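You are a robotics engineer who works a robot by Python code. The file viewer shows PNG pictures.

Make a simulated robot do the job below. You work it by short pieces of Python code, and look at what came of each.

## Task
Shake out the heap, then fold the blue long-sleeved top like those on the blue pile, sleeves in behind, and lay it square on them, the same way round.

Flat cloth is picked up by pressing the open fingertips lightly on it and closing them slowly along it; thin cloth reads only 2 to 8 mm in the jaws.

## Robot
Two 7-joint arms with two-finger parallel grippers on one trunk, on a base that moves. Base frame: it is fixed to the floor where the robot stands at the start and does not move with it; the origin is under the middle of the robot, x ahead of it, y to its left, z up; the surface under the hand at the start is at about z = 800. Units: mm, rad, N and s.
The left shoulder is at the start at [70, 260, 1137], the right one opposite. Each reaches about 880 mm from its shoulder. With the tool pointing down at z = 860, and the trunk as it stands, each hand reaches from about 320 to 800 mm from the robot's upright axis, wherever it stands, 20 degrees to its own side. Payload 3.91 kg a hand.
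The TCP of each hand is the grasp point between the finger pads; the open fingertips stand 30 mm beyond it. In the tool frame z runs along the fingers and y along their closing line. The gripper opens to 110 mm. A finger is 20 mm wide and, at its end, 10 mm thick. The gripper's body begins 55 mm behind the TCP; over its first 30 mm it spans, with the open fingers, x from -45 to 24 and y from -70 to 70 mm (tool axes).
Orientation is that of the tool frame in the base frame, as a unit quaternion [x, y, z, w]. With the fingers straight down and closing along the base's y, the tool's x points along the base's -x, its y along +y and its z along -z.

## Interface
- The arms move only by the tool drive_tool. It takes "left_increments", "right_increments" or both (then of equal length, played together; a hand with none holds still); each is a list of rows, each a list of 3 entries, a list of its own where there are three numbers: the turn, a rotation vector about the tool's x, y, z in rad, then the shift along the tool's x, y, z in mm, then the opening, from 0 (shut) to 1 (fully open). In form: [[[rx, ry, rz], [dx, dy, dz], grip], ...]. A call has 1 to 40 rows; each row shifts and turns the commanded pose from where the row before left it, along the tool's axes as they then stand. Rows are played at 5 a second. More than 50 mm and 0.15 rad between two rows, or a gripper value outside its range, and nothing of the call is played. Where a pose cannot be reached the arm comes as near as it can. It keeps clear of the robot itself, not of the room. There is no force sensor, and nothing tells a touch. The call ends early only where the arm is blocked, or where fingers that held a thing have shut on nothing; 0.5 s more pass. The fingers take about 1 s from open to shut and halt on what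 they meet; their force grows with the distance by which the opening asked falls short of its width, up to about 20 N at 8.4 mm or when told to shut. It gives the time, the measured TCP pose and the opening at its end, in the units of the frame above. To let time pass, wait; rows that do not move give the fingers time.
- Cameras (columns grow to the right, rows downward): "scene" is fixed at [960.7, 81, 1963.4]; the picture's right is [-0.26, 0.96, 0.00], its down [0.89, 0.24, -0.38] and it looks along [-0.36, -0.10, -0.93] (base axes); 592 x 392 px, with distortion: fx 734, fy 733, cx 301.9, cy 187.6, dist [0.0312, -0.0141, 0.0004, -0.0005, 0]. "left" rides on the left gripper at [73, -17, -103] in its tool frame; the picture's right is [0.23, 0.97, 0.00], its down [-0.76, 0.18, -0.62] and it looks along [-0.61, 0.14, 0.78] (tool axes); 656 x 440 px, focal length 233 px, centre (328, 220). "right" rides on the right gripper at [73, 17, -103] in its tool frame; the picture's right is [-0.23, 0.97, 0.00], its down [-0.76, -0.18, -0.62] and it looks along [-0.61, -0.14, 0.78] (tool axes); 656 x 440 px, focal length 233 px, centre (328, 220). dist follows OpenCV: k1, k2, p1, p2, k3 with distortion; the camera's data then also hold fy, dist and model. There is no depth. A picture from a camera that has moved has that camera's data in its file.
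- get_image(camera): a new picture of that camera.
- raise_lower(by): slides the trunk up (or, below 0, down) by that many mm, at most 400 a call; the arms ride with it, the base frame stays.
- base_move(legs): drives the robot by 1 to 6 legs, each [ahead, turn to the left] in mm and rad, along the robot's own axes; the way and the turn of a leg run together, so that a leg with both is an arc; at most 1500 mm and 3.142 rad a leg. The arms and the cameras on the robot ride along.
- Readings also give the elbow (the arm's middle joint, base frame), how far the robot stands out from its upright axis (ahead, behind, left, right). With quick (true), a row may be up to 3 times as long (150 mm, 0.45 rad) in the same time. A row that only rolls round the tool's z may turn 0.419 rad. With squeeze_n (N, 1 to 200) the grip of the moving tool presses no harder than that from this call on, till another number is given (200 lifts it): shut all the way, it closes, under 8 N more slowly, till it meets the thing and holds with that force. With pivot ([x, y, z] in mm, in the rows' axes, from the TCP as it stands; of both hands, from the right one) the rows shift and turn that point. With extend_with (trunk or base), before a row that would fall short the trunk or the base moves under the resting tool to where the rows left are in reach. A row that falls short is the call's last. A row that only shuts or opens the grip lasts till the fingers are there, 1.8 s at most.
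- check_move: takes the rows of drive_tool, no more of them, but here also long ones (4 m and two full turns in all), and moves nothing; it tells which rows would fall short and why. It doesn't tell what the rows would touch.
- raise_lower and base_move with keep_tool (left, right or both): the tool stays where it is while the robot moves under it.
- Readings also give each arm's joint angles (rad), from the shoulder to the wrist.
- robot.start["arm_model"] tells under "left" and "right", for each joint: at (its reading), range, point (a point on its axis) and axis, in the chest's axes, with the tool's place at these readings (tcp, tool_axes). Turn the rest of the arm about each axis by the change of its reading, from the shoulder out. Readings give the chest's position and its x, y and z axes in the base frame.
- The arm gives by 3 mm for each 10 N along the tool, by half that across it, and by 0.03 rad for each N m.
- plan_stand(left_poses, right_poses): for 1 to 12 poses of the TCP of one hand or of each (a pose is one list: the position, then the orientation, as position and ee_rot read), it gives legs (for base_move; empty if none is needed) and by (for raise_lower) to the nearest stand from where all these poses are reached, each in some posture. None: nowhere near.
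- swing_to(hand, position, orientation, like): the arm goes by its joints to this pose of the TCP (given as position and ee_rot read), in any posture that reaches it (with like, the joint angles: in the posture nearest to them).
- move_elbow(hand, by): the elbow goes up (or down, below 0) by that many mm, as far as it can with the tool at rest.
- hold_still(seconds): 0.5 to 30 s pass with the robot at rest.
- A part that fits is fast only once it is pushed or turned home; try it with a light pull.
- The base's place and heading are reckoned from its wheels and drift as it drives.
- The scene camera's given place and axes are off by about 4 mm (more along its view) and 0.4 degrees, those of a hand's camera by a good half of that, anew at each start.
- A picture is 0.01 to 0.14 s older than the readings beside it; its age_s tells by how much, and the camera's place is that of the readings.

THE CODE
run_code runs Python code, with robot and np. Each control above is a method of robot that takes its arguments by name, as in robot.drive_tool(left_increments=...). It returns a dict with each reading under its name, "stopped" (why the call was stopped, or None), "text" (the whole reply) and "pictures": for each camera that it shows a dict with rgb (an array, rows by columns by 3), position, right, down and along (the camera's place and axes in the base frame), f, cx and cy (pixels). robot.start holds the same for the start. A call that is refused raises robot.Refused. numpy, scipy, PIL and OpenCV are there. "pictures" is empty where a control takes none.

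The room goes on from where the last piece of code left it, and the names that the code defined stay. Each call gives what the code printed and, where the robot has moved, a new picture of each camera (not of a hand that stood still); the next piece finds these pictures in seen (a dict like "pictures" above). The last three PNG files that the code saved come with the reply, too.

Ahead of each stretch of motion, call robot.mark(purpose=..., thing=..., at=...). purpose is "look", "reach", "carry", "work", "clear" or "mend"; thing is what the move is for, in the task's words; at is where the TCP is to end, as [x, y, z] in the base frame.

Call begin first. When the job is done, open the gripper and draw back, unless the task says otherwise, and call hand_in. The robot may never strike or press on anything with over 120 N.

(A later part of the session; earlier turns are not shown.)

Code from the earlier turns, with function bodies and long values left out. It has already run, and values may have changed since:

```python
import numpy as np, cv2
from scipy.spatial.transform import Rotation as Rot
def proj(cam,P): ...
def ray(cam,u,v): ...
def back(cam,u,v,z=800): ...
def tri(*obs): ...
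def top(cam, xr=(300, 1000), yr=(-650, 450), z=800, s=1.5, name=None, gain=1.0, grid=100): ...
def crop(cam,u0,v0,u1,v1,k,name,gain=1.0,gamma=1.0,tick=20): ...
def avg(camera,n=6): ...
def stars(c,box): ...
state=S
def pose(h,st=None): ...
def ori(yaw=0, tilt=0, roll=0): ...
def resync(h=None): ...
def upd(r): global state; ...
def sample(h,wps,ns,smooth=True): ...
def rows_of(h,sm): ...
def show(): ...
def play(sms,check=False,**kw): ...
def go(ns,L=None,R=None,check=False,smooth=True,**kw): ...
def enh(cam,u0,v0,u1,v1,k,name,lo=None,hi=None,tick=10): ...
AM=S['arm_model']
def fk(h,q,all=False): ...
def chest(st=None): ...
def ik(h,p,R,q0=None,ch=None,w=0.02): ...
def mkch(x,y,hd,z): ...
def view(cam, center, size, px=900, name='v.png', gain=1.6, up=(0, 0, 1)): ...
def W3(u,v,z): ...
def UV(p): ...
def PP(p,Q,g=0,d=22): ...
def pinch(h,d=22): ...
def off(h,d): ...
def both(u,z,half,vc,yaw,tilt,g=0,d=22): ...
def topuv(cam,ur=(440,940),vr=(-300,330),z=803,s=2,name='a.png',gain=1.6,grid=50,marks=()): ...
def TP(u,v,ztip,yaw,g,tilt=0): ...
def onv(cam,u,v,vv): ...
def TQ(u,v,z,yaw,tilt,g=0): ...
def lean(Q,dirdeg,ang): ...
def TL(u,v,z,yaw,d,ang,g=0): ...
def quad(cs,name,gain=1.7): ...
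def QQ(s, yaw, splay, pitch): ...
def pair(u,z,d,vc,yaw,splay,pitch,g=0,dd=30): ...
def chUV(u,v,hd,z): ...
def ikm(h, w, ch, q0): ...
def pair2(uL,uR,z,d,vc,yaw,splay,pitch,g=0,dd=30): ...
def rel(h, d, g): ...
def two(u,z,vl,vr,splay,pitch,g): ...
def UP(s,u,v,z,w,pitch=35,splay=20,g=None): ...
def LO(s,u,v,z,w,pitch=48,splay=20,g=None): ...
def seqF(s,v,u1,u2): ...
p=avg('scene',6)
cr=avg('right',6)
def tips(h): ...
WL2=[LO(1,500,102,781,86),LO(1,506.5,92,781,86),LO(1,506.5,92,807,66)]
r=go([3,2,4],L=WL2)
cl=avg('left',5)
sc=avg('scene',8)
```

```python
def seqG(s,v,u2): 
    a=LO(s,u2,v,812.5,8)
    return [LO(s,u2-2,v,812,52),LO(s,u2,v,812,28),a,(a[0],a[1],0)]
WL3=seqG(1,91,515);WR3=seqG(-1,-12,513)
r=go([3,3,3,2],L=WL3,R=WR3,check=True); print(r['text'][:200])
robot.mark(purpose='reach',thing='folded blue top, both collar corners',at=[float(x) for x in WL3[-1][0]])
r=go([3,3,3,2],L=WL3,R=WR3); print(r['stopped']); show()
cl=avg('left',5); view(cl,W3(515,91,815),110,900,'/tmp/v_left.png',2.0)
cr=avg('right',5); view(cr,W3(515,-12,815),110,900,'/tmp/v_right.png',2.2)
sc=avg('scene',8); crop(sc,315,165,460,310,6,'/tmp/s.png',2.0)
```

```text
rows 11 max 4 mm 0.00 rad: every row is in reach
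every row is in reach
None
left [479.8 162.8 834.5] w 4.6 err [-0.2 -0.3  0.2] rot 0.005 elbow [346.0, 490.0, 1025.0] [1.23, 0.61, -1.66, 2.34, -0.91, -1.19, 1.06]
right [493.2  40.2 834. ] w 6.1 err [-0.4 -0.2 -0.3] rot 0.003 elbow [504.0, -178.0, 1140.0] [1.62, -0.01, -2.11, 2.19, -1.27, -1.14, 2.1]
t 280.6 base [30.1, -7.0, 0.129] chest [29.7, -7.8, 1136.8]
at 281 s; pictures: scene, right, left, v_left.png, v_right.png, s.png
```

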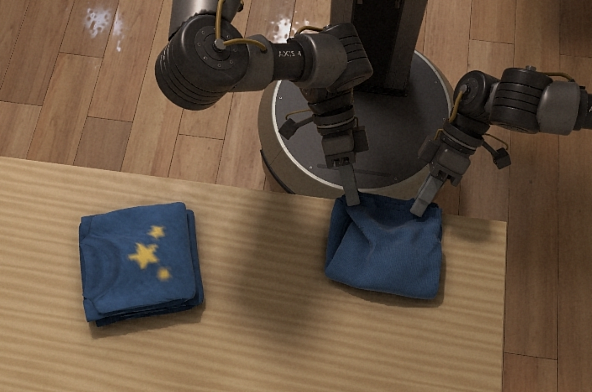

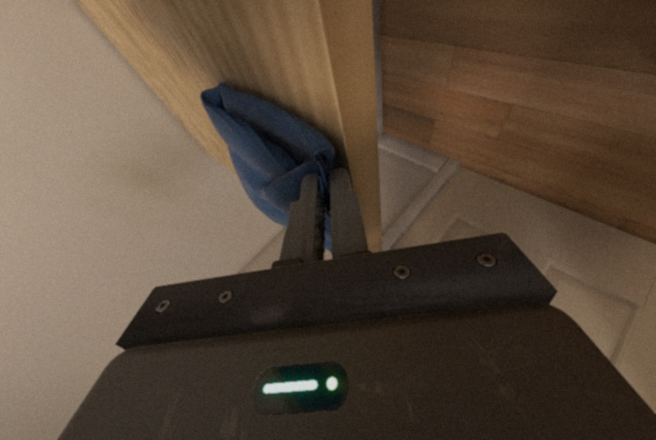

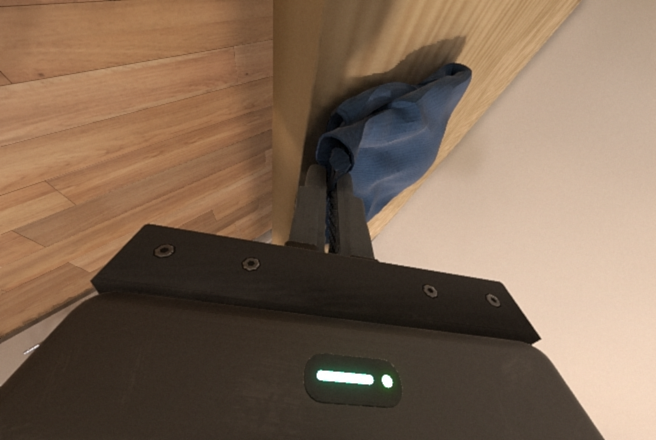

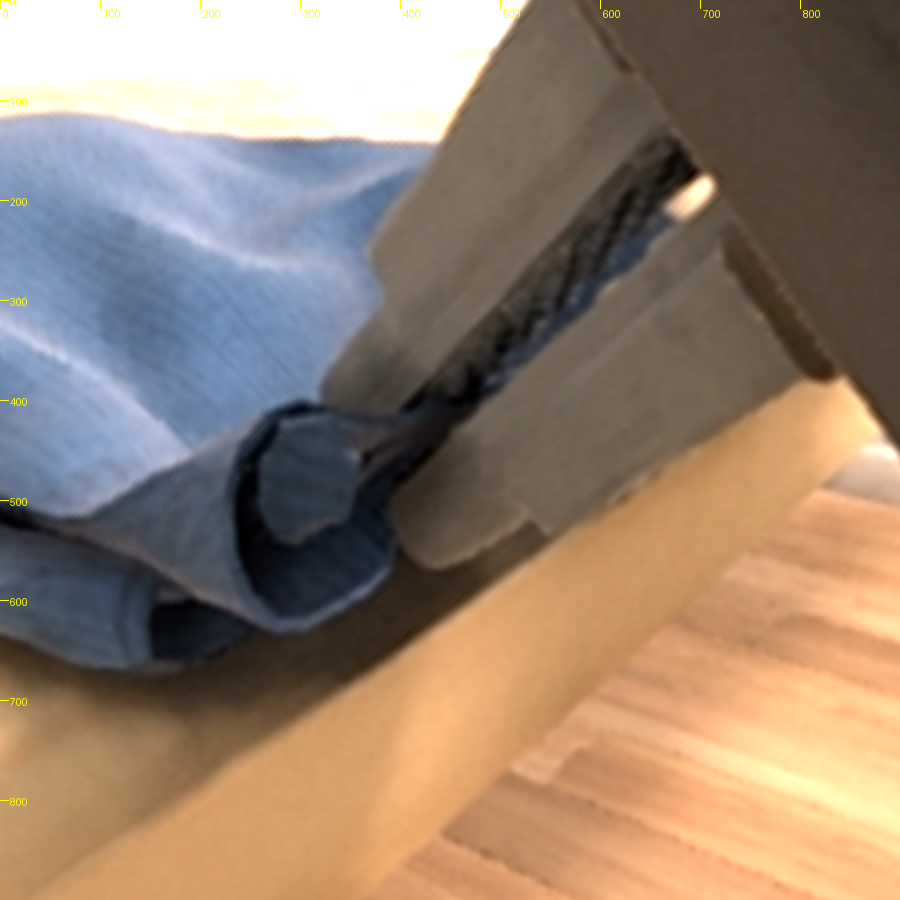

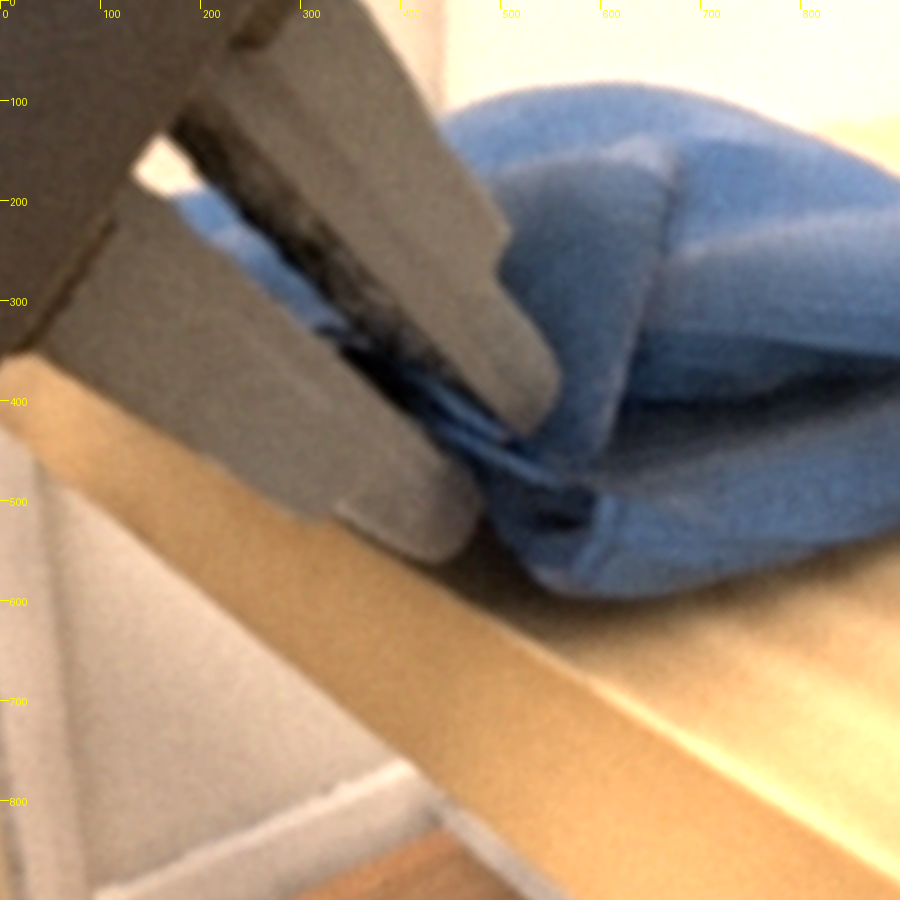

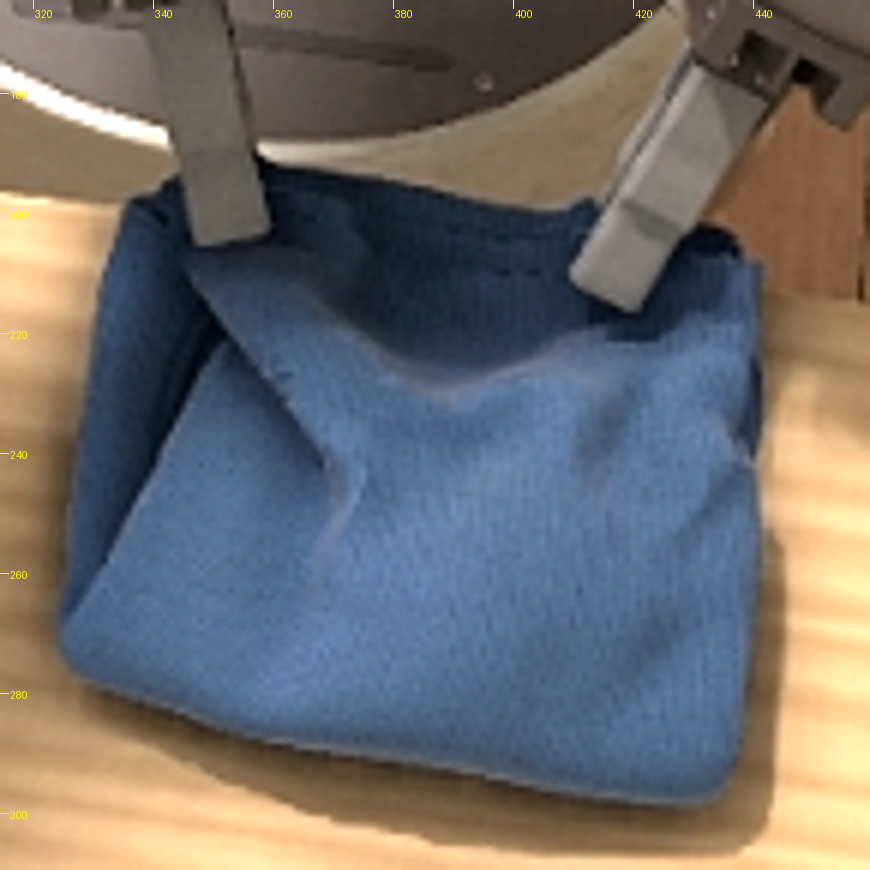

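```python
for h in ('left','right'): print(h,UV(pinch(h,30)))
sc=avg('scene',12)
topuv(sc,(520,820),(-500,-200),845,3,'/tmp/t.png',1.9,20)
print({k:v for k,v in state.items() if k not in('pictures','text')})
```

```text
left [517.7  91.  815.5]
right [515.7 -12.  815.5]
{'stopped': None, 'clock': 280.6, 'left_position': [479.8, 162.8, 834.5], 'left_ee_rot': [0.649, 0.628, 0.195, 0.382], 'left_gripper_width': 4.6, 'left_joint angles': [1.229, 0.614, -1.656, 2.339, -0.913, -1.189, 1.063], 'left_elbow': [346.0, 490.0, 1025.0], 'right_position': [493.2, 40.2, 834.0], 'right_ee_rot': [0.722, -0.541, 0.146, -0.404], 'right_gripper_width': 6.1, 'right_joint angles': [1.62, -0.01, -2.114, 2.19, -1.274, -1.141, 2.1], 'right_elbow': [504.0, -178.0, 1140.0], "left joints allow a turn about the tool's z of": [4.014, -1.92], "right joints allow a turn about the tool's z of": [1.047, -5.236], 'trunk travel left (down, up)': [-648.0, 292.0], 'robot x, y, heading': [30.1, -7.0, 0.129], 'stands out': [520.0, 280.0, 520.0, 330.0], 'chest position': [29.7, -7.8, 1136.8], 'chest axes': [[0.9918, 0.1275, -0.0002], [-0.1275, 0.9918, -0.0001], [0.0001, 0.0001, 1.0]]}
at 281 s; pictures: t.png
```

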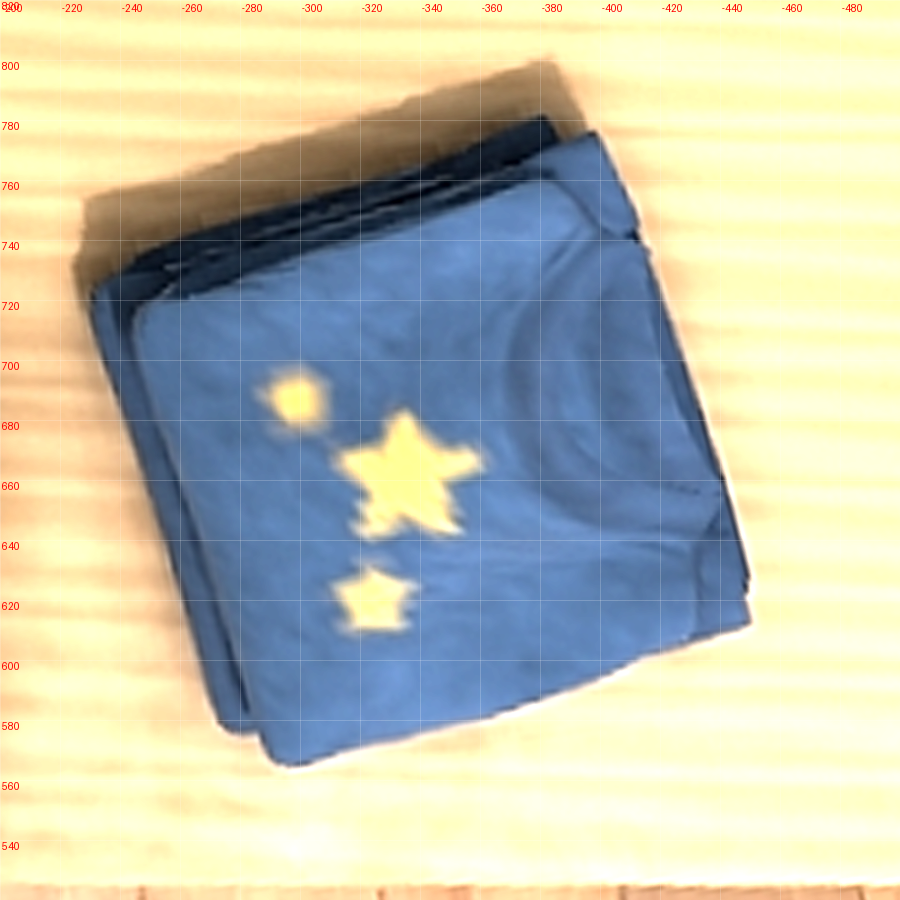

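```python
PC=np.array([666.,-346.]); PA=-73.
def PW(s,t,z,pc=None,pa=None):
    pc=PC if pc is None else pc; a=np.radians(PA if pa is None else pa)
    return W3(pc[0]+s*np.cos(a)-t*np.sin(a),pc[1]+s*np.sin(a)+t*np.cos(a),z)
def RZ(d): return Rot.from_euler('z',d,degrees=True)
OFF={1:43.,-1:-60.}
def lay(s,z,pitch,splay=20,g=0,dt=0,pa=None):
    a=PA if pa is None else pa
    return [PP(PW(s,OFF[k]+dt,z,pa=a),RZ(a)*QQ(k,90,splay,pitch),g,30) for k in (1,-1)]
keys=[lay(-75,1030,0),lay(-20,985,-15),lay(60,868,-35)]
q0={h:np.array(state[h+'_joint angles']) for h in ('left','right')}
res=[]
for zc in (1137,1237):
  for a in (180,230,280):
    for t in (-30,-40,-50,-60):
        ch_=2*a/np.radians(abs(t))*np.sin(np.radians(abs(t))/2)
        u=29+ch_*np.cos(np.radians(t/2)); v=-11+ch_*np.sin(np.radians(t/2))
        ch=chUV(u,v,t,zc); out=[]
        for i,h in enumerate(('left','right')):
            q=q0[h]; mm=9;ee=0;els=[]
            for k in keys:
                q,m,e,el=ikm(h,k[i],ch,q); mm=min(mm,m); ee=max(ee,e); els.append(el)
            out.append((round(mm,2),round(ee,1),np.round(q,1).tolist()))
        print(zc,a,t,round(u),round(v),out)
```

```text
1137 180 -30 201 -57 [(np.float64(0.0), np.float64(117.1), [1.7, -0.3, -2.6, 0.6, -0.7, 1.3, 0.8]), (np.float64(0.3), np.float64(0.2), [1.7, 0.5, -2.0, 1.6, -0.7, 0.6, 2.1])]
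1137 180 -40 195 -71 [(np.float64(0.0), np.float64(82.6), [1.8, -0.1, -2.6, 0.7, -1.0, 1.3, 0.6]), (np.float64(0.42), np.float64(0.0), [1.7, 0.2, -1.9, 1.3, -0.7, 0.7, 2.0])]
1137 180 -50 187 -85 [(np.float64(0.0), np.float64(52.1), [1.8, 0.1, -2.6, 0.8, -1.3, 1.2, 0.3]), (np.float64(0.21), np.float64(0.1), [1.7, -0.1, -2.1, 1.0, -0.6, 0.9, 2.0])]
1137 180 -60 178 -97 [(np.float64(0.0), np.float64(24.1), [1.8, 0.3, -2.6, 0.9, -1.5, 1.2, 0.2]), (np.float64(0.0), np.float64(5.1), [1.7, -0.4, -2.3, 0.8, -0.2, 1.1, 2.3])]
1137 230 -30 249 -70 [(np.float64(0.0), np.float64(86.0), [1.8, -0.3, -2.6, 0.7, -0.7, 1.4, 0.9]), (np.float64(0.13), np.float64(0.4), [1.6, 0.7, -1.8, 1.8, -0.8, 0.5, 2.1])]
1137 230 -40 241 -88 [(np.float64(0.0), np.float64(52.0), [1.8, -0.2, -2.6, 0.8, -1.0, 1.3, 0.6]), (np.float64(0.27), np.float64(0.2), [1.7, 0.4, -1.9, 1.6, -0.7, 0.6, 2.1])]
1137 230 -50 231 -105 [(np.float64(0.0), np.float64(20.8), [1.8, 0.0, -2.6, 0.9, -1.3, 1.3, 0.3]), (np.float64(0.25), np.float64(0.1), [1.6, 0.1, -1.8, 1.3, -0.8, 0.6, 2.0])]
1137 230 -60 219 -121 [(np.float64(0.0), np.float64(0.7), [1.9, 0.3, -2.6, 1.2, -1.2, 1.2, 0.5]), (np.float64(0.05), np.float64(0.2), [1.7, -0.3, -2.0, 1.0, -0.6, 0.9, 2.0])]
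1137 280 -30 296 -83 [(np.float64(0.0), np.float64(55.9), [1.8, -0.4, -2.6, 0.8, -0.7, 1.4, 0.9]), (np.float64(0.0), np.float64(1.0), [1.8, 0.7, -2.1, 2.0, -0.6, 0.4, 2.2])]
1137 280 -40 287 -105 [(np.float64(0.0), np.float64(21.9), [1.8, -0.2, -2.6, 0.9, -1.1, 1.4, 0.6]), (np.float64(0.1), np.float64(0.4), [1.6, 0.5, -1.8, 1.8, -0.8, 0.4, 2.1])]
1137 280 -50 275 -126 [(np.float64(0.08), np.float64(0.6), [1.9, 0.1, -2.5, 1.2, -1.2, 1.2, 0.6]), (np.float64(0.26), np.float64(0.2), [1.6, 0.2, -1.8, 1.6, -0.8, 0.5, 2.1])]
1137 280 -60 261 -145 [(np.float64(0.06), np.float64(0.3), [1.9, 0.5, -2.4, 1.5, -1.2, 1.0, 0.7]), (np.float64(0.09), np.float64(0.2), [1.6, -0.1, -1.8, 1.3, -0.9, 0.6, 1.9])]
1237 180 -30 201 -57 [(np.float64(0.0), np.float64(128.2), [1.5, -0.3, -2.6, 0.5, -0.7, 1.1, 0.7]), (np.float64(0.29), np.float64(0.2), [1.5, 0.5, -2.0, 1.4, -0.6, 0.5, 1.9])]
1237 180 -40 195 -71 [(np.float64(0.0), np.float64(88.0), [1.6, -0.2, -2.6, 0.6, -0.9, 1.2, 0.6]), (np.float64(0.39), np.float64(0.1), [1.5, 0.2, -2.0, 1.2, -0.7, 0.7, 1.9])]
1237 180 -50 187 -85 [(np.float64(0.0), np.float64(53.0), [1.6, 0.0, -2.6, 0.7, -1.1, 1.2, 0.4]), (np.float64(0.18), np.float64(0.2), [1.5, -0.2, -2.1, 0.8, -0.6, 0.9, 1.9])]
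1237 180 -60 178 -97 [(np.float64(0.0), np.float64(22.4), [1.6, 0.3, -2.6, 0.7, -1.3, 1.2, 0.2]), (np.float64(0.0), np.float64(24.0), [1.5, -0.4, -2.4, 0.7, -0.2, 1.0, 2.2])]
1237 230 -30 249 -70 [(np.float64(0.0), np.float64(97.4), [1.6, -0.4, -2.6, 0.6, -0.8, 1.2, 0.7]), (np.float64(0.12), np.float64(0.5), [1.4, 0.6, -1.8, 1.6, -0.8, 0.4, 1.9])]
1237 230 -40 241 -88 [(np.float64(0.0), np.float64(57.4), [1.6, -0.2, -2.6, 0.7, -1.0, 1.2, 0.6]), (np.float64(0.27), np.float64(0.2), [1.5, 0.3, -2.0, 1.4, -0.7, 0.5, 1.9])]
1237 230 -50 231 -105 [(np.float64(0.0), np.float64(22.0), [1.6, 0.0, -2.6, 0.8, -1.2, 1.2, 0.4]), (np.float64(0.2), np.float64(0.2), [1.4, 0.0, -1.8, 1.1, -0.9, 0.6, 1.8])]
1237 230 -60 219 -121 [(np.float64(0.07), np.float64(0.7), [1.6, 0.3, -2.5, 1.0, -1.2, 1.1, 0.4]), (np.float64(0.0), np.float64(0.4), [1.5, -0.3, -2.1, 0.8, -0.6, 0.9, 1.9])]
1237 280 -30 296 -83 [(np.float64(0.0), np.float64(68.6), [1.6, -0.4, -2.6, 0.7, -0.8, 1.2, 0.8]), (np.float64(0.0), np.float64(1.2), [1.6, 0.7, -2.1, 1.8, -0.5, 0.3, 2.0])]
1237 280 -40 287 -105 [(np.float64(0.0), np.float64(28.1), [1.6, -0.2, -2.6, 0.8, -1.1, 1.2, 0.6]), (np.float64(0.08), np.float64(0.6), [1.4, 0.4, -1.8, 1.6, -0.8, 0.3, 1.9])]
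1237 280 -50 275 -126 [(np.float64(0.08), np.float64(0.7), [1.6, 0.0, -2.5, 1.0, -1.2, 1.1, 0.6]), (np.float64(0.19), np.float64(0.3), [1.4, 0.1, -1.8, 1.4, -0.8, 0.4, 1.9])]
1237 280 -60 261 -145 [(np.float64(0.0), np.float64(0.3), [1.7, 0.5, -2.3, 1.3, -1.2, 0.9, 0.7]), (np.float64(0.01), np.float64(0.3), [1.4, -0.2, -1.8, 1.1, -0.9, 0.5, 1.8])]
at 281 s; pictures: none, as the robot has not moved
```

```python
import time
keys=[lay(-75,1025,0),lay(60,868,-30)]
res=[];t0=time.time()
for zc in (1137,):
  for u in (220,270,320):
   for v in (-140,-200,-260,-320):
    for t in (-20,-35,-50,-65):
        ch=chUV(u,v,t,zc); out=[]
        for i,h in enumerate(('left','right')):
            q=q0[h]; mm=9;ee=0
            for k in keys:
                q,m,e,el=ikm(h,k[i],ch,q); mm=min(mm,m); ee=max(ee,e)
            out.append((round(float(mm),2),round(float(ee),1),np.round(q,1).tolist()))
        res.append((min(out[0][0],out[1][0])-0.02*max(out[0][1],out[1][1]),zc,u,v,t,out))
res.sort(key=lambda x:-x[0])
for r_ in res[:16]: print(r_)
print(time.time()-t0, AM['left']['range'], AM['right']['range'])
```

```text
(0.184, 1137, 270, -140, -50, [(0.19, 0.3, [1.9, 0.2, -2.3, 1.4, -1.2, 1.0, 0.7]), (0.23, 0.3, [1.7, 0.1, -1.8, 1.6, -0.8, 0.4, 2.1])])
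(0.060000000000000005, 1137, 320, -140, -50, [(0.07, 0.2, [1.9, 0.3, -2.2, 1.5, -1.1, 0.9, 0.9]), (0.09, 0.5, [1.7, 0.2, -1.8, 1.8, -0.8, 0.3, 2.2])])
(0.052, 1137, 270, -200, -50, [(0.06, 0.2, [1.9, 0.4, -2.3, 1.6, -1.1, 0.9, 0.8]), (0.09, 0.4, [1.7, 0.0, -1.8, 1.7, -0.7, 0.3, 2.3])])
(0.026000000000000002, 1137, 220, -140, -50, [(0.04, 0.7, [1.9, 0.2, -2.5, 1.2, -1.2, 1.2, 0.5]), (0.16, 0.2, [1.6, 0.0, -1.7, 1.4, -0.9, 0.5, 2.0])])
(0.024, 1137, 220, -200, -50, [(0.18, 0.3, [1.9, 0.4, -2.4, 1.4, -1.2, 1.0, 0.5]), (0.03, 0.3, [1.6, -0.1, -1.7, 1.4, -0.9, 0.3, 2.1])])
(-0.016, 1137, 220, -260, -35, [(0.1, 0.5, [1.9, 0.1, -2.5, 1.3, -1.2, 1.1, 0.4]), (0.0, 0.8, [1.6, 0.2, -1.8, 1.8, -0.8, 0.1, 2.4])])
(-0.154, 1137, 220, -200, -35, [(0.0, 7.7, [1.8, -0.1, -2.6, 1.0, -1.3, 1.3, 0.3]), (0.05, 0.5, [1.7, 0.3, -1.8, 1.8, -0.7, 0.2, 2.3])])
(-0.16399999999999998, 1137, 270, -140, -65, [(0.0, 8.2, [1.9, 0.7, -2.3, 1.7, -1.2, 0.8, 0.9]), (0.05, 0.2, [1.6, -0.2, -1.8, 1.3, -0.9, 0.6, 1.9])])
(-0.18, 1137, 270, -140, -35, [(0.0, 9.0, [1.8, -0.3, -2.6, 0.9, -1.1, 1.3, 0.5]), (0.0, 3.2, [1.6, 0.5, -1.8, 1.9, -0.8, 0.2, 2.3])])
(-0.242, 1137, 270, -260, -50, [(0.0, 12.1, [1.9, 0.6, -2.3, 1.8, -1.2, 0.8, 0.8]), (0.0, 10.7, [1.5, -0.0, -1.6, 1.7, -0.9, 0.2, 2.3])])
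(-0.318, 1137, 270, -200, -35, [(0.16, 0.5, [1.9, -0.1, -2.4, 1.2, -1.1, 1.1, 0.6]), (0.0, 15.9, [1.5, 0.4, -1.5, 2.0, -1.0, 0.1, 2.3])])
(-0.358, 1137, 220, -140, -65, [(0.0, 0.3, [1.9, 0.7, -2.4, 1.5, -1.3, 0.9, 0.6]), (0.0, 17.9, [1.7, -0.4, -2.0, 1.0, -0.6, 0.8, 2.0])])
(-0.37, 1137, 320, -140, -35, [(0.16, 0.7, [1.9, -0.2, -2.4, 1.1, -1.1, 1.2, 0.7]), (0.0, 18.5, [1.8, 0.5, -2.1, 2.1, -0.5, 0.2, 2.3])])
(-0.424, 1137, 320, -200, -50, [(0.0, 21.2, [1.9, 0.4, -2.2, 1.8, -1.1, 0.8, 1.0]), (0.0, 3.6, [1.6, 0.2, -1.7, 1.9, -0.9, 0.2, 2.3])])
(-0.47600000000000003, 1137, 270, -260, -35, [(0.18, 0.2, [1.9, 0.1, -2.3, 1.5, -1.1, 1.0, 0.6]), (0.0, 23.8, [1.5, 0.3, -1.5, 2.0, -1.0, -0.0, 2.5])])
(-0.48200000000000004, 1137, 220, -320, -35, [(0.18, 0.3, [1.9, 0.2, -2.4, 1.5, -1.2, 0.9, 0.5]), (0.0, 24.1, [1.6, 0.0, -1.7, 1.8, -0.8, 0.0, 2.5])])
5.4782726764678955 [[-1.15192, 2.96706], [-0.40143, 2.56563], [-2.56563, 2.56563], [0.03491, 2.51327], [-1.46608, 1.46608], [-2.00713, 2.00713], [-3.00197, 3.00197]] [[-1.15192, 2.96706], [-0.40143, 2.56563], [-2.56563, 2.56563], [0.03491, 2.51327], [-1.46608, 1.46608], [-2.00713, 2.00713], [-3.00197, 3.00197]]
at 281 s; pictures: none, as the robot has not moved
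```

```python
keys=[lay(-80,1015,-5),lay(-20,975,-20),lay(60,866,-25)]
res=[]
for zc in (1087,1137,1200):
  for a in (260,290,320):
    for t in (-45,-50,-55,-60):
        ch_=2*a/np.radians(abs(t))*np.sin(np.radians(abs(t))/2)
        u=29+ch_*np.cos(np.radians(t/2)); v=-11+ch_*np.sin(np.radians(t/2))
        ch=chUV(u,v,t,zc); out=[]
        for i,h in enumerate(('left','right')):
            q=q0[h]; o=[]
            for k in keys:
                q,m,e,el=ikm(h,k[i],ch,q); rg=np.array(AM[h]['range']); j=np.argmin(np.minimum(q-rg[:,0],rg[:,1]-q))
                o.append((round(float(m-0.02*e),2),int(j)+1))
            out.append(o)
        res.append((min(x[0] for o in out for x in o),zc,a,t,round(u),round(v),out))
res.sort(key=lambda x:-x[0])
for r_ in res[:12]: print(r_)
```

```text
(0.25, 1087, 290, -50, 284, -130, [[(0.27, 4), (0.39, 3), (0.31, 3)], [(0.25, 7), (0.48, 7), (0.57, 2)]])
(0.25, 1137, 260, -50, 257, -117, [[(0.31, 4), (0.36, 3), (0.25, 3)], [(0.29, 2), (0.46, 2), (0.51, 2)]])
(0.25, 1200, 260, -50, 257, -117, [[(0.28, 4), (0.39, 3), (0.28, 3)], [(0.25, 2), (0.45, 2), (0.49, 2)]])
(0.22, 1087, 260, -50, 257, -117, [[(0.37, 4), (0.32, 3), (0.22, 3)], [(0.31, 2), (0.47, 2), (0.52, 2)]])
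(0.22, 1087, 260, -55, 251, -126, [[(0.29, 4), (0.3, 3), (0.25, 3)], [(0.22, 2), (0.35, 2), (0.38, 2)]])
(0.21, 1137, 290, -50, 284, -130, [[(0.21, 4), (0.41, 3), (0.33, 3)], [(0.23, 7), (0.49, 2), (0.56, 2)]])
(0.19, 1087, 290, -55, 276, -140, [[(0.19, 4), (0.35, 5), (0.31, 3)], [(0.23, 2), (0.38, 2), (0.43, 2)]])
(0.19, 1137, 260, -55, 251, -126, [[(0.23, 4), (0.33, 5), (0.28, 3)], [(0.19, 2), (0.34, 2), (0.37, 2)]])
(0.19, 1200, 260, -45, 263, -108, [[(0.38, 4), (0.4, 3), (0.19, 3)], [(0.26, 7), (0.57, 5), (0.64, 2)]])
(0.18, 1137, 260, -45, 263, -108, [[(0.41, 4), (0.37, 3), (0.18, 3)], [(0.26, 7), (0.54, 7), (0.65, 5)]])
(0.17, 1087, 290, -45, 290, -119, [[(0.36, 4), (0.41, 3), (0.27, 3)], [(0.17, 7), (0.44, 7), (0.53, 5)]])
(0.17, 1200, 290, -50, 284, -130, [[(0.17, 4), (0.43, 3), (0.34, 3)], [(0.24, 7), (0.48, 2), (0.54, 2)]])
at 281 s; pictures: none, as the robot has not moved
```

```python
def lf(u,z,pitch,vc=39.5): return [PP(W3(u+k*1,vc+k*51.5,z),QQ(k,90,20,pitch),0,30) for k in (1,-1)]
K=[lf(522,850,48),lf(546,902,44),lf(572,934,28)]
r=go([3,3,3],L=[k[0] for k in K],R=[k[1] for k in K],check=True)
robot.mark(purpose='carry',thing='folded blue top',at=[float(x) for x in K[-1][0][0]])
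r=go([3,3,3],L=[k[0] for k in K],R=[k[1] for k in K]); print(r['stopped']); show()
cl=avg('left',5); view(cl,W3(610,91,870),260,800,'/tmp/v_left.png',1.8)
cr=avg('right',5); view(cr,W3(610,-12,870),260,800,'/tmp/v_right.png',2.0)
```

```text
rows 9 max 22 mm 0.12 rad: every row is in reach
None
left [543.2 170.1 959.3] w 4.6 err [ 0.7 -1.   0.4] rot 0.008 elbow [373.0, 475.0, 1193.0] [1.74, 0.56, -1.62, 2.12, -1.16, -0.31, 1.43]
right [555.8  48.7 959.1] w 6.1 err [-0.3  0.4  0.2] rot 0.008 elbow [497.0, -279.0, 1240.0] [1.87, 0.26, -1.79, 2.0, -1.03, -0.32, 1.62]
t 282.8 base [30.1, -7.0, 0.129] chest [30.0, -7.7, 1137.8]
at 285 s; pictures: scene, right, left, v_left.png, v_right.png
```

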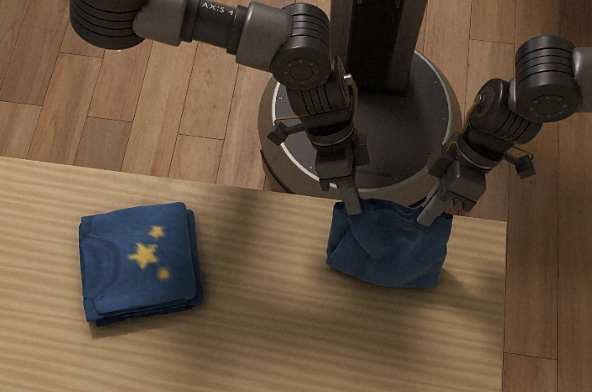

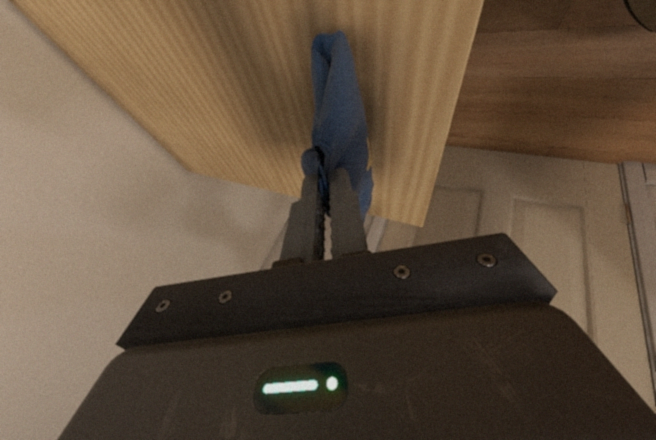

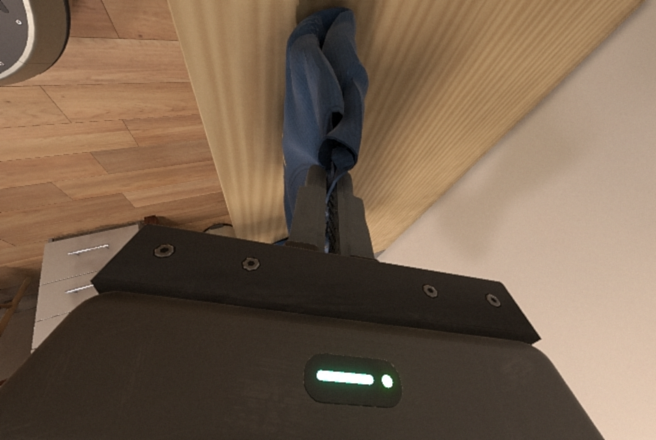

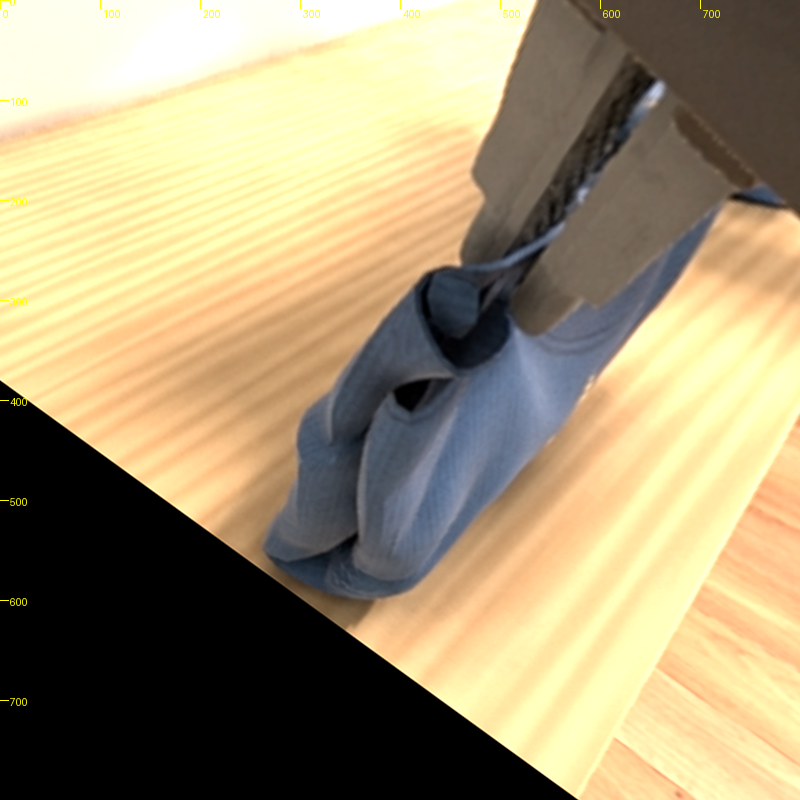

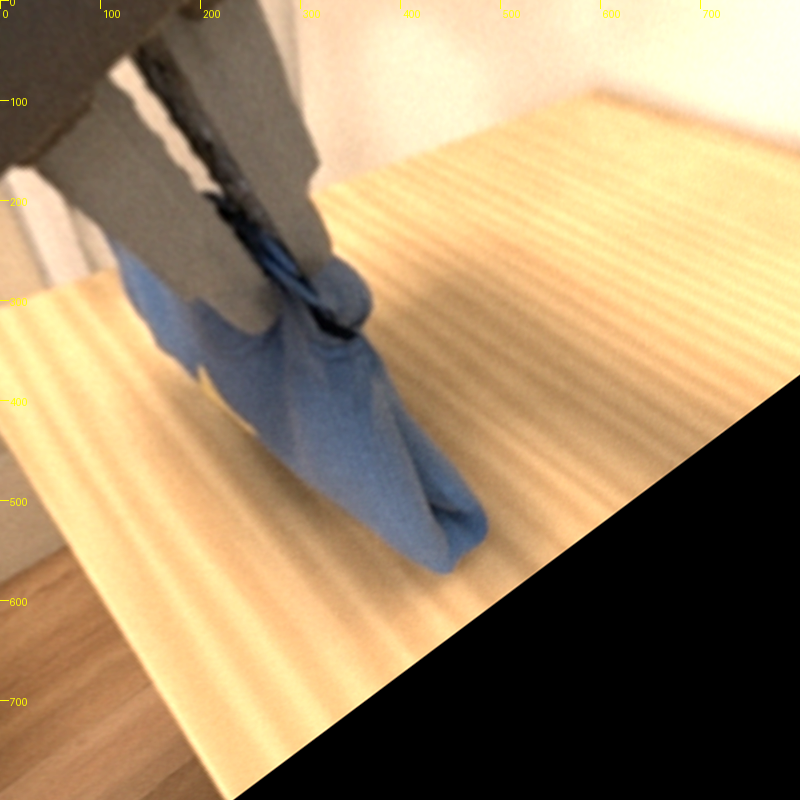

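```python
A_,T_=275.,np.radians(-49)
bx,by,bh=state['robot x, y, heading']
ch_=2*A_/abs(T_)*np.sin(abs(T_)/2)
FB=np.array([bx+ch_*np.cos(bh+T_/2),by+ch_*np.sin(bh+T_/2),0]); print(UV(FB))
def tocur(w):
    Rr=Rot.from_euler('z',-T_); return (Rr.apply(w[0]-FB)+[bx,by,0],Rr*w[1],w[2])
HANG=lay(-80,1022,0)
KK=[lf(565,985,12),[tocur(w) for w in HANG]]
rest=[lay(-62,1000,-10),lay(-10,965,-25),lay(40,910,-28),lay(60,866,-28)]
al=KK+[[tocur(w) for w in k] for k in rest]
for k in al: print([UV(w[0]).round() for w in k])
r=go([3,9,3,4,4,3],L=[k[0] for k in al],R=[k[1] for k in al],check=True)
```

```text
[ 271.9 -120.7    0. ]
[array([ 560.,  101., 1013.]), array([ 558.,  -22., 1013.])]
[array([ 406.,  220., 1050.]), array([ 356.,  107., 1050.])]
[array([ 427.,  211., 1028.]), array([ 377.,   98., 1028.])]
[array([481., 187., 991.]), array([431.,  74., 991.])]
[array([528., 166., 935.]), array([478.,  53., 935.])]
[array([546., 158., 891.]), array([496.,  45., 891.])]
rows 26 max 40 mm 0.11 rad: every row is in reach
at 286 s; pictures: scene
```

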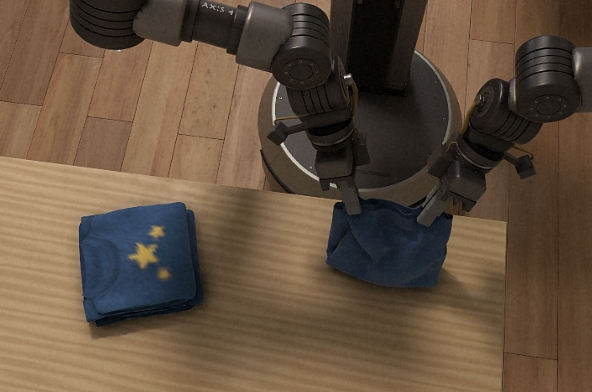

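```python
robot.mark(purpose='carry',thing='folded blue top',at=[float(x) for x in HANG[0][0]])
r=go([4,12],L=[k[0] for k in KK],R=[k[1] for k in KK]); print(r['stopped']); show()
ok=(not r['stopped']) and state['left_gripper_width']>3 and state['right_gripper_width']>4
cl=avg('left',3); cr=avg('right',3)
view(cl,pinch('left',30)-[0,0,80],300,700,'/tmp/v_left.png',1.8)
view(cr,pinch('right',30)-[0,0,80],300,700,'/tmp/v_right.png',2.0)
```

```text
None
left [ 375.6  269.1 1050.6] w 4.6 err [ 0.5 -0.5  0.4] rot 0.002 elbow [257.0, 559.0, 1271.0] [2.11, 0.88, -1.65, 2.28, -1.25, 0.65, 1.15]
right [ 338.7  151.4 1049.4] w 6.1 err [-0.8  0.1 -0.8] rot 0.006 elbow [438.0, -135.0, 1327.0] [2.09, -0.14, -1.44, 2.05, -1.2, 0.16, 2.74]
t 289.6 base [30.1, -7.0, 0.129] chest [30.0, -7.8, 1138.4]
at 291 s; pictures: scene, right, left, v_left.png, v_right.png
```

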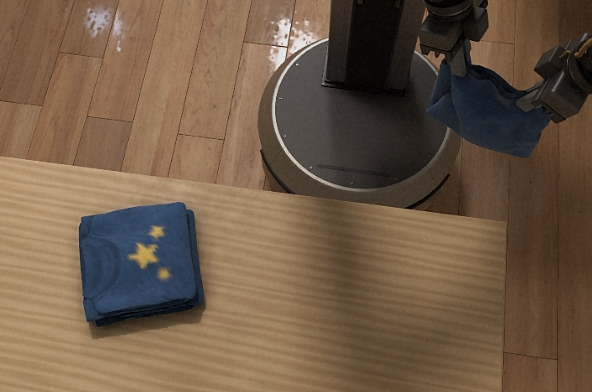

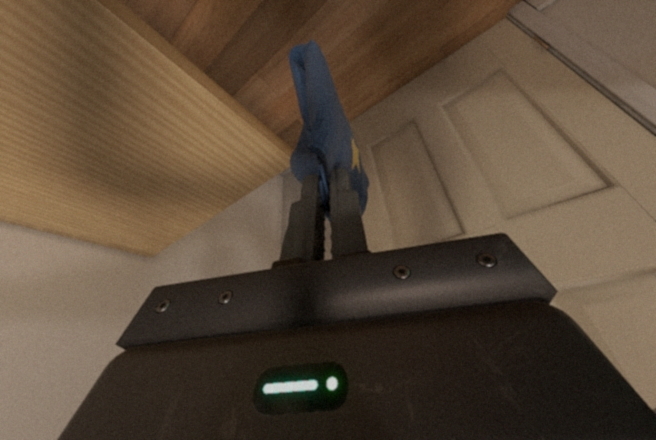

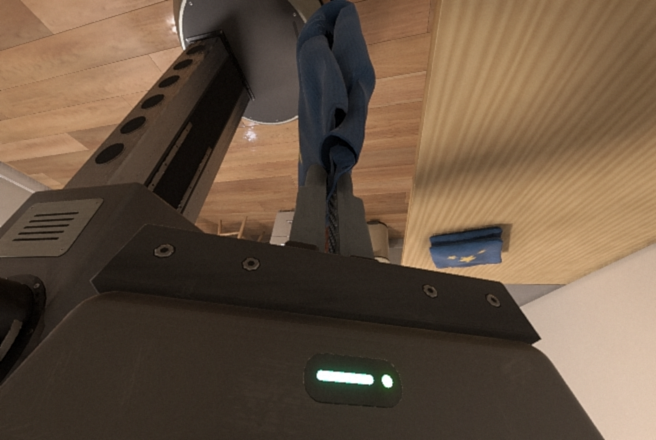

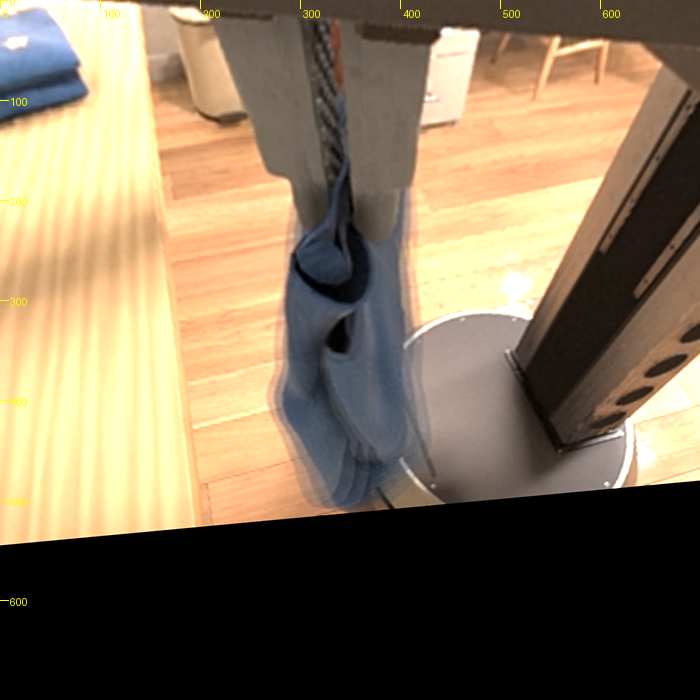

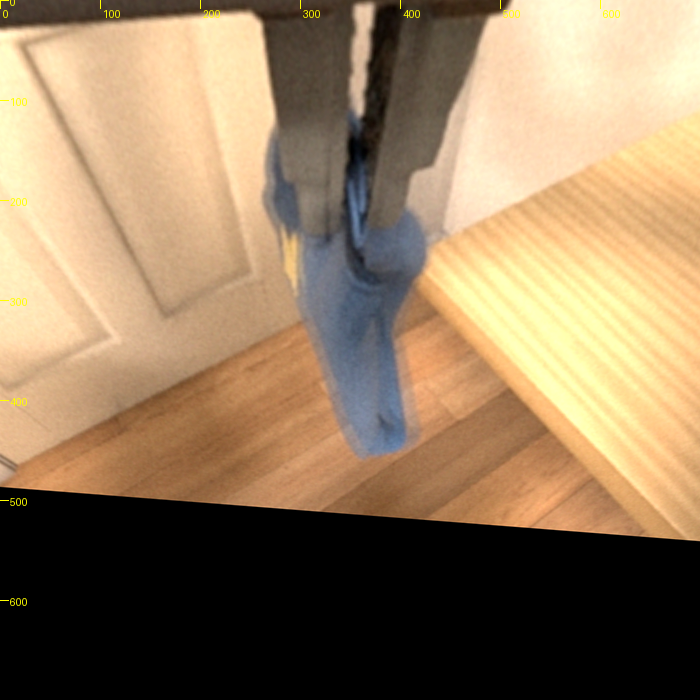

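```python
robot.mark(purpose='carry',thing='folded blue top',at=[float(x) for x in HANG[0][0]])
r=upd(robot.base_move(legs=[[A_,float(T_)]])); print(r['stopped'],r['text'][:300])
r=upd(robot.hold_still(seconds=1.0)); resync(); show()
for h in ('left','right'): print(h,UV(pinch(h,30)))
print([UV(PW(-80,OFF[k],1022)) for k in (1,-1)])
```

```text
None clock: 293.8
left_position: [717.7, -167.0, 1050.1]
left_ee_rot: [0.964, 0.202, -0.168, 0.033]
left_gripper_width: 4.6
left_joint angles: [2.105, 0.876, -1.649, 2.278, -1.258, 0.651, 1.14]
left_elbow: [860.0, 110.0, 1272.0]
right_position: [604.2, -216.0, 1049.7]
right_ee_rot: [-0.203, 0.964, 0.037,
left [ 717.6 -166.5 1050.2] w 4.6 err [0. 0. 0.] rot 0.000 elbow [860.0, 110.0, 1272.0] [2.1, 0.88, -1.65, 2.28, -1.26, 0.65, 1.14]
right [ 604.  -215.4 1049.8] w 5.3 err [0. 0. 0.] rot 0.000 elbow [452.0, -477.0, 1327.0] [2.09, -0.14, -1.44, 2.05, -1.2, 0.16, 2.74]
t 294.9 base [283.1, -84.8, -0.73] chest [282.0, -85.0, 1138.4]
left [ 681.1 -258.5 1022. ]
right [ 581.7 -287.  1021.6]
[array([ 683.7, -256.9, 1022. ]), array([ 585.2, -287. , 1022. ])]
at 295 s; pictures: scene, right, left
```

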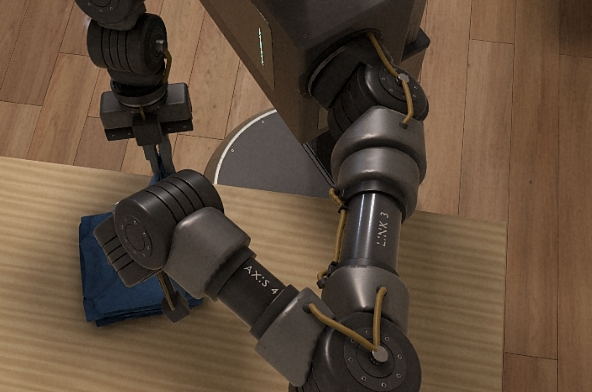

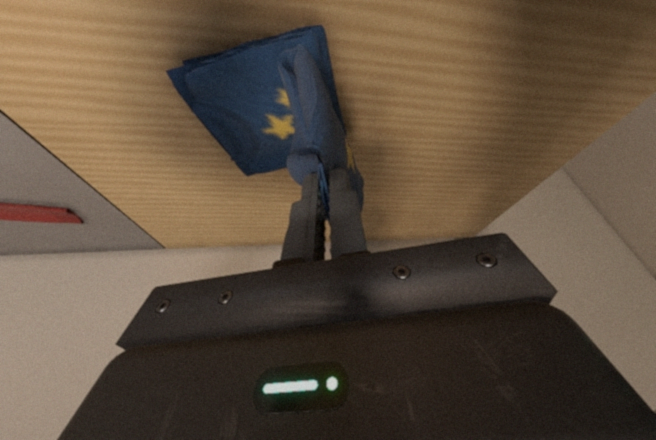

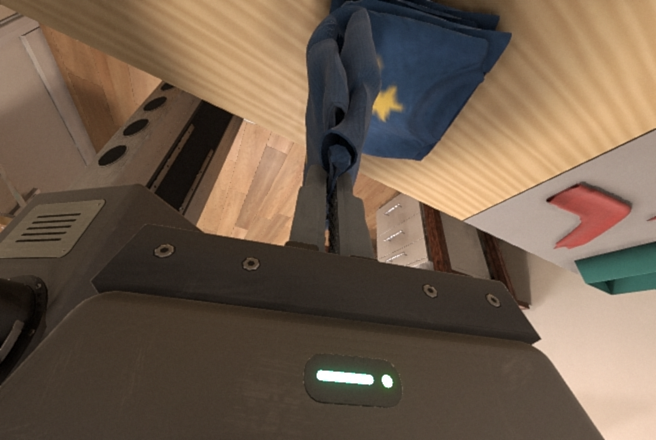

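```python
cl=avg('left',6); cr=avg('right',6)
crop(cr,150,10,390,240,4,'/tmp/r.png',2.2)
crop(cl,290,0,530,240,4,'/tmp/l.png',1.7)
show()
```

```text
left [ 717.6 -166.5 1050.2] w 4.6 err [0. 0. 0.] rot 0.000 elbow [860.0, 110.0, 1272.0] [2.1, 0.88, -1.65, 2.28, -1.26, 0.65, 1.14]
right [ 604.  -215.4 1049.8] w 5.3 err [0. 0. 0.] rot 0.000 elbow [452.0, -477.0, 1327.0] [2.09, -0.14, -1.44, 2.05, -1.2, 0.16, 2.74]
t 294.9 base [283.1, -84.8, -0.73] chest [282.0, -85.0, 1138.4]
at 300 s; pictures: r.png, l.png
```

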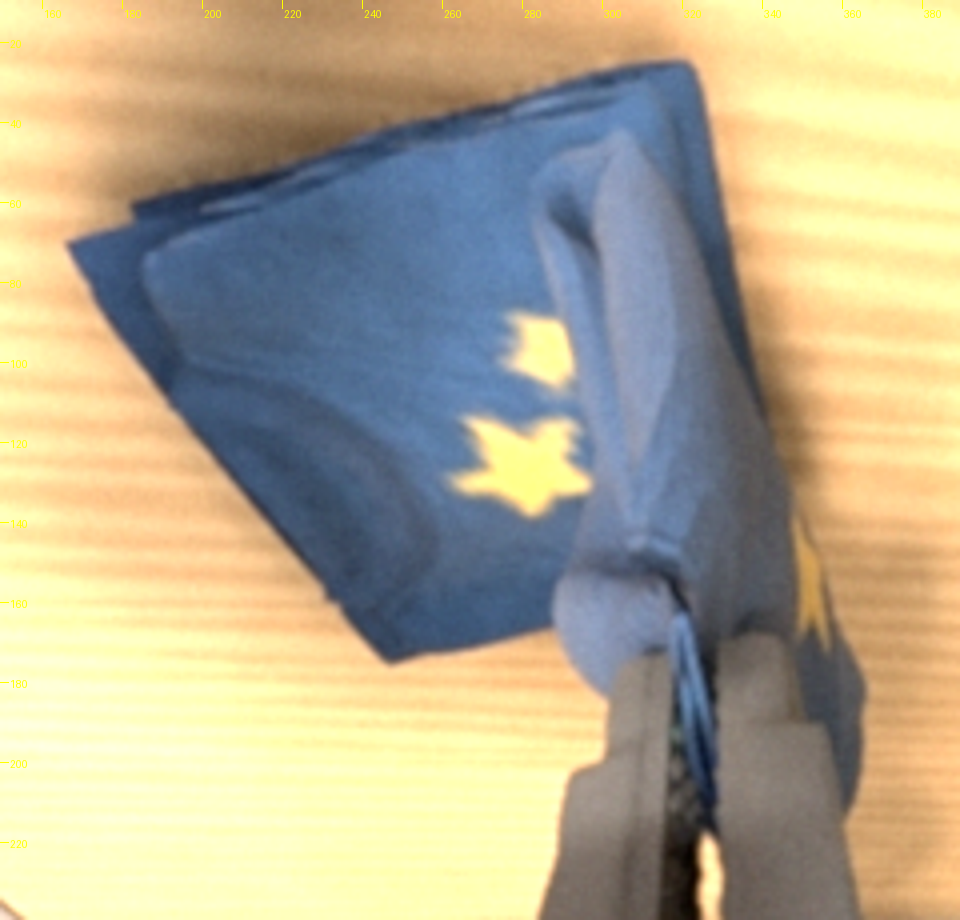

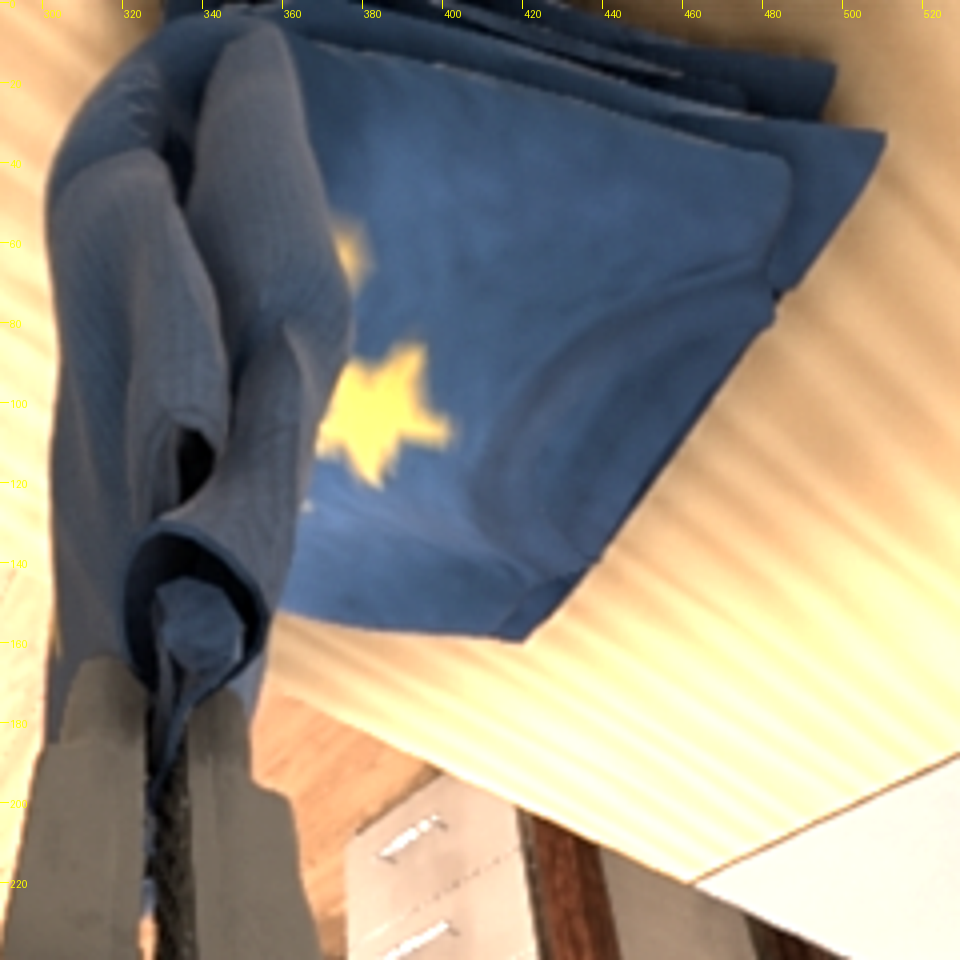

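```python
cl=avg('left',4); cr=avg('right',4)
F={'collar-near':((420.5,160),(166,70.3)),'collar-far':((511.3,32.5),(246.5,175.5)),'tipC':((403.3,109),(261.5,130.8)),'tipF':((394.5,84.8),(282,139.3)),'tipN':((384,122),(265.3,113.5))}
def ST(p):
    q=UV(p); d=q[:2]-PC; a=np.radians(PA); return np.round([d[0]*np.cos(a)+d[1]*np.sin(a),-d[0]*np.sin(a)+d[1]*np.cos(a),q[2]],1)
for k,(a,b) in F.items():
    p,e=tri((cl,*a),(cr,*b)); print(k,UV(p).round(1),ST(p),e)
print('fold-near',ST(back(cr,314.5,30.8,843)),'lower fold-near',ST(back(cr,321,25,815)))
print('cams',ST(cl['position']),ST(cr['position']))
def ont(cam,u,v,t):
    d=ray(cam,u,v); n=PW(0,1,0)-PW(0,0,0); s=(PW(0,t,0)-cam['position'])@n/(d@n); return ST(cam['position']+s*d)
print('right bottom',ont(cr,303,42,-90),ont(cr,284,52,-90))
print('left bottom',ont(cl,355,3,88),ont(cl,330,8,88),ont(cl,302,45,60))
for h in ('left','right'): print(h,ST(pinch(h,30)))
topuv(cl,(520,820),(-500,-200),848,3,'/tmp/tl.png',1.6,20)
topuv(cr,(520,820),(-500,-200),848,3,'/tmp/tr.png',2.0,20)
show()
```

```text
collar-near [ 611.6 -452.7  825.3] [ 86.1 -83.2 825.3] [array([0.1, 0.1]), array([ 0.2, -0.1])]
collar-far [ 779.  -398.8  827.6] [ 83.5  92.6 827.6] [array([1.7, 0.9]), array([ 0.9, -0.6])]
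tipC [ 672.3 -354.9  848.3] [ 10.3   3.5 848.3] [array([0.7, 0.4]), array([ 0.7, -0.3])]
tipF [ 687.8 -328.3  845.2] [-10.6  26.  845.2] [array([1.6, 0.8]), array([ 1.3, -0.6])]
tipN [ 646.6 -346.1  849. ] [ -5.6 -18.6 849. ] [array([0.5, 0.3]), array([ 0.6, -0.2])]
fold-near [-86.9 -82.8 843. ] lower fold-near [-93.7 -76.5 815. ]
cams [ -95.   154.4 1122.5] [ -99.4 -176.8 1122.1]
right bottom [-76.6 -90.  879.9] [-59.1 -90.  888. ]
left bottom [-78.6  88.  861.5] [-98.2  88.  889.4] [-116.4   60.   892.9]
left [ -79.2   40.  1022. ]
right [ -81.1  -63.4 1021.6]
left [ 717.6 -166.5 1050.2] w 4.6 err [0. 0. 0.] rot 0.000 elbow [860.0, 110.0, 1272.0] [2.1, 0.88, -1.65, 2.28, -1.26, 0.65, 1.14]
right [ 604.  -215.4 1049.8] w 5.3 err [0. 0. 0.] rot 0.000 elbow [452.0, -477.0, 1327.0] [2.09, -0.14, -1.44, 2.05, -1.2, 0.16, 2.74]
t 294.9 base [283.1, -84.8, -0.73] chest [282.0, -85.0, 1138.4]
at 305 s; pictures: tl.png, tr.png
```

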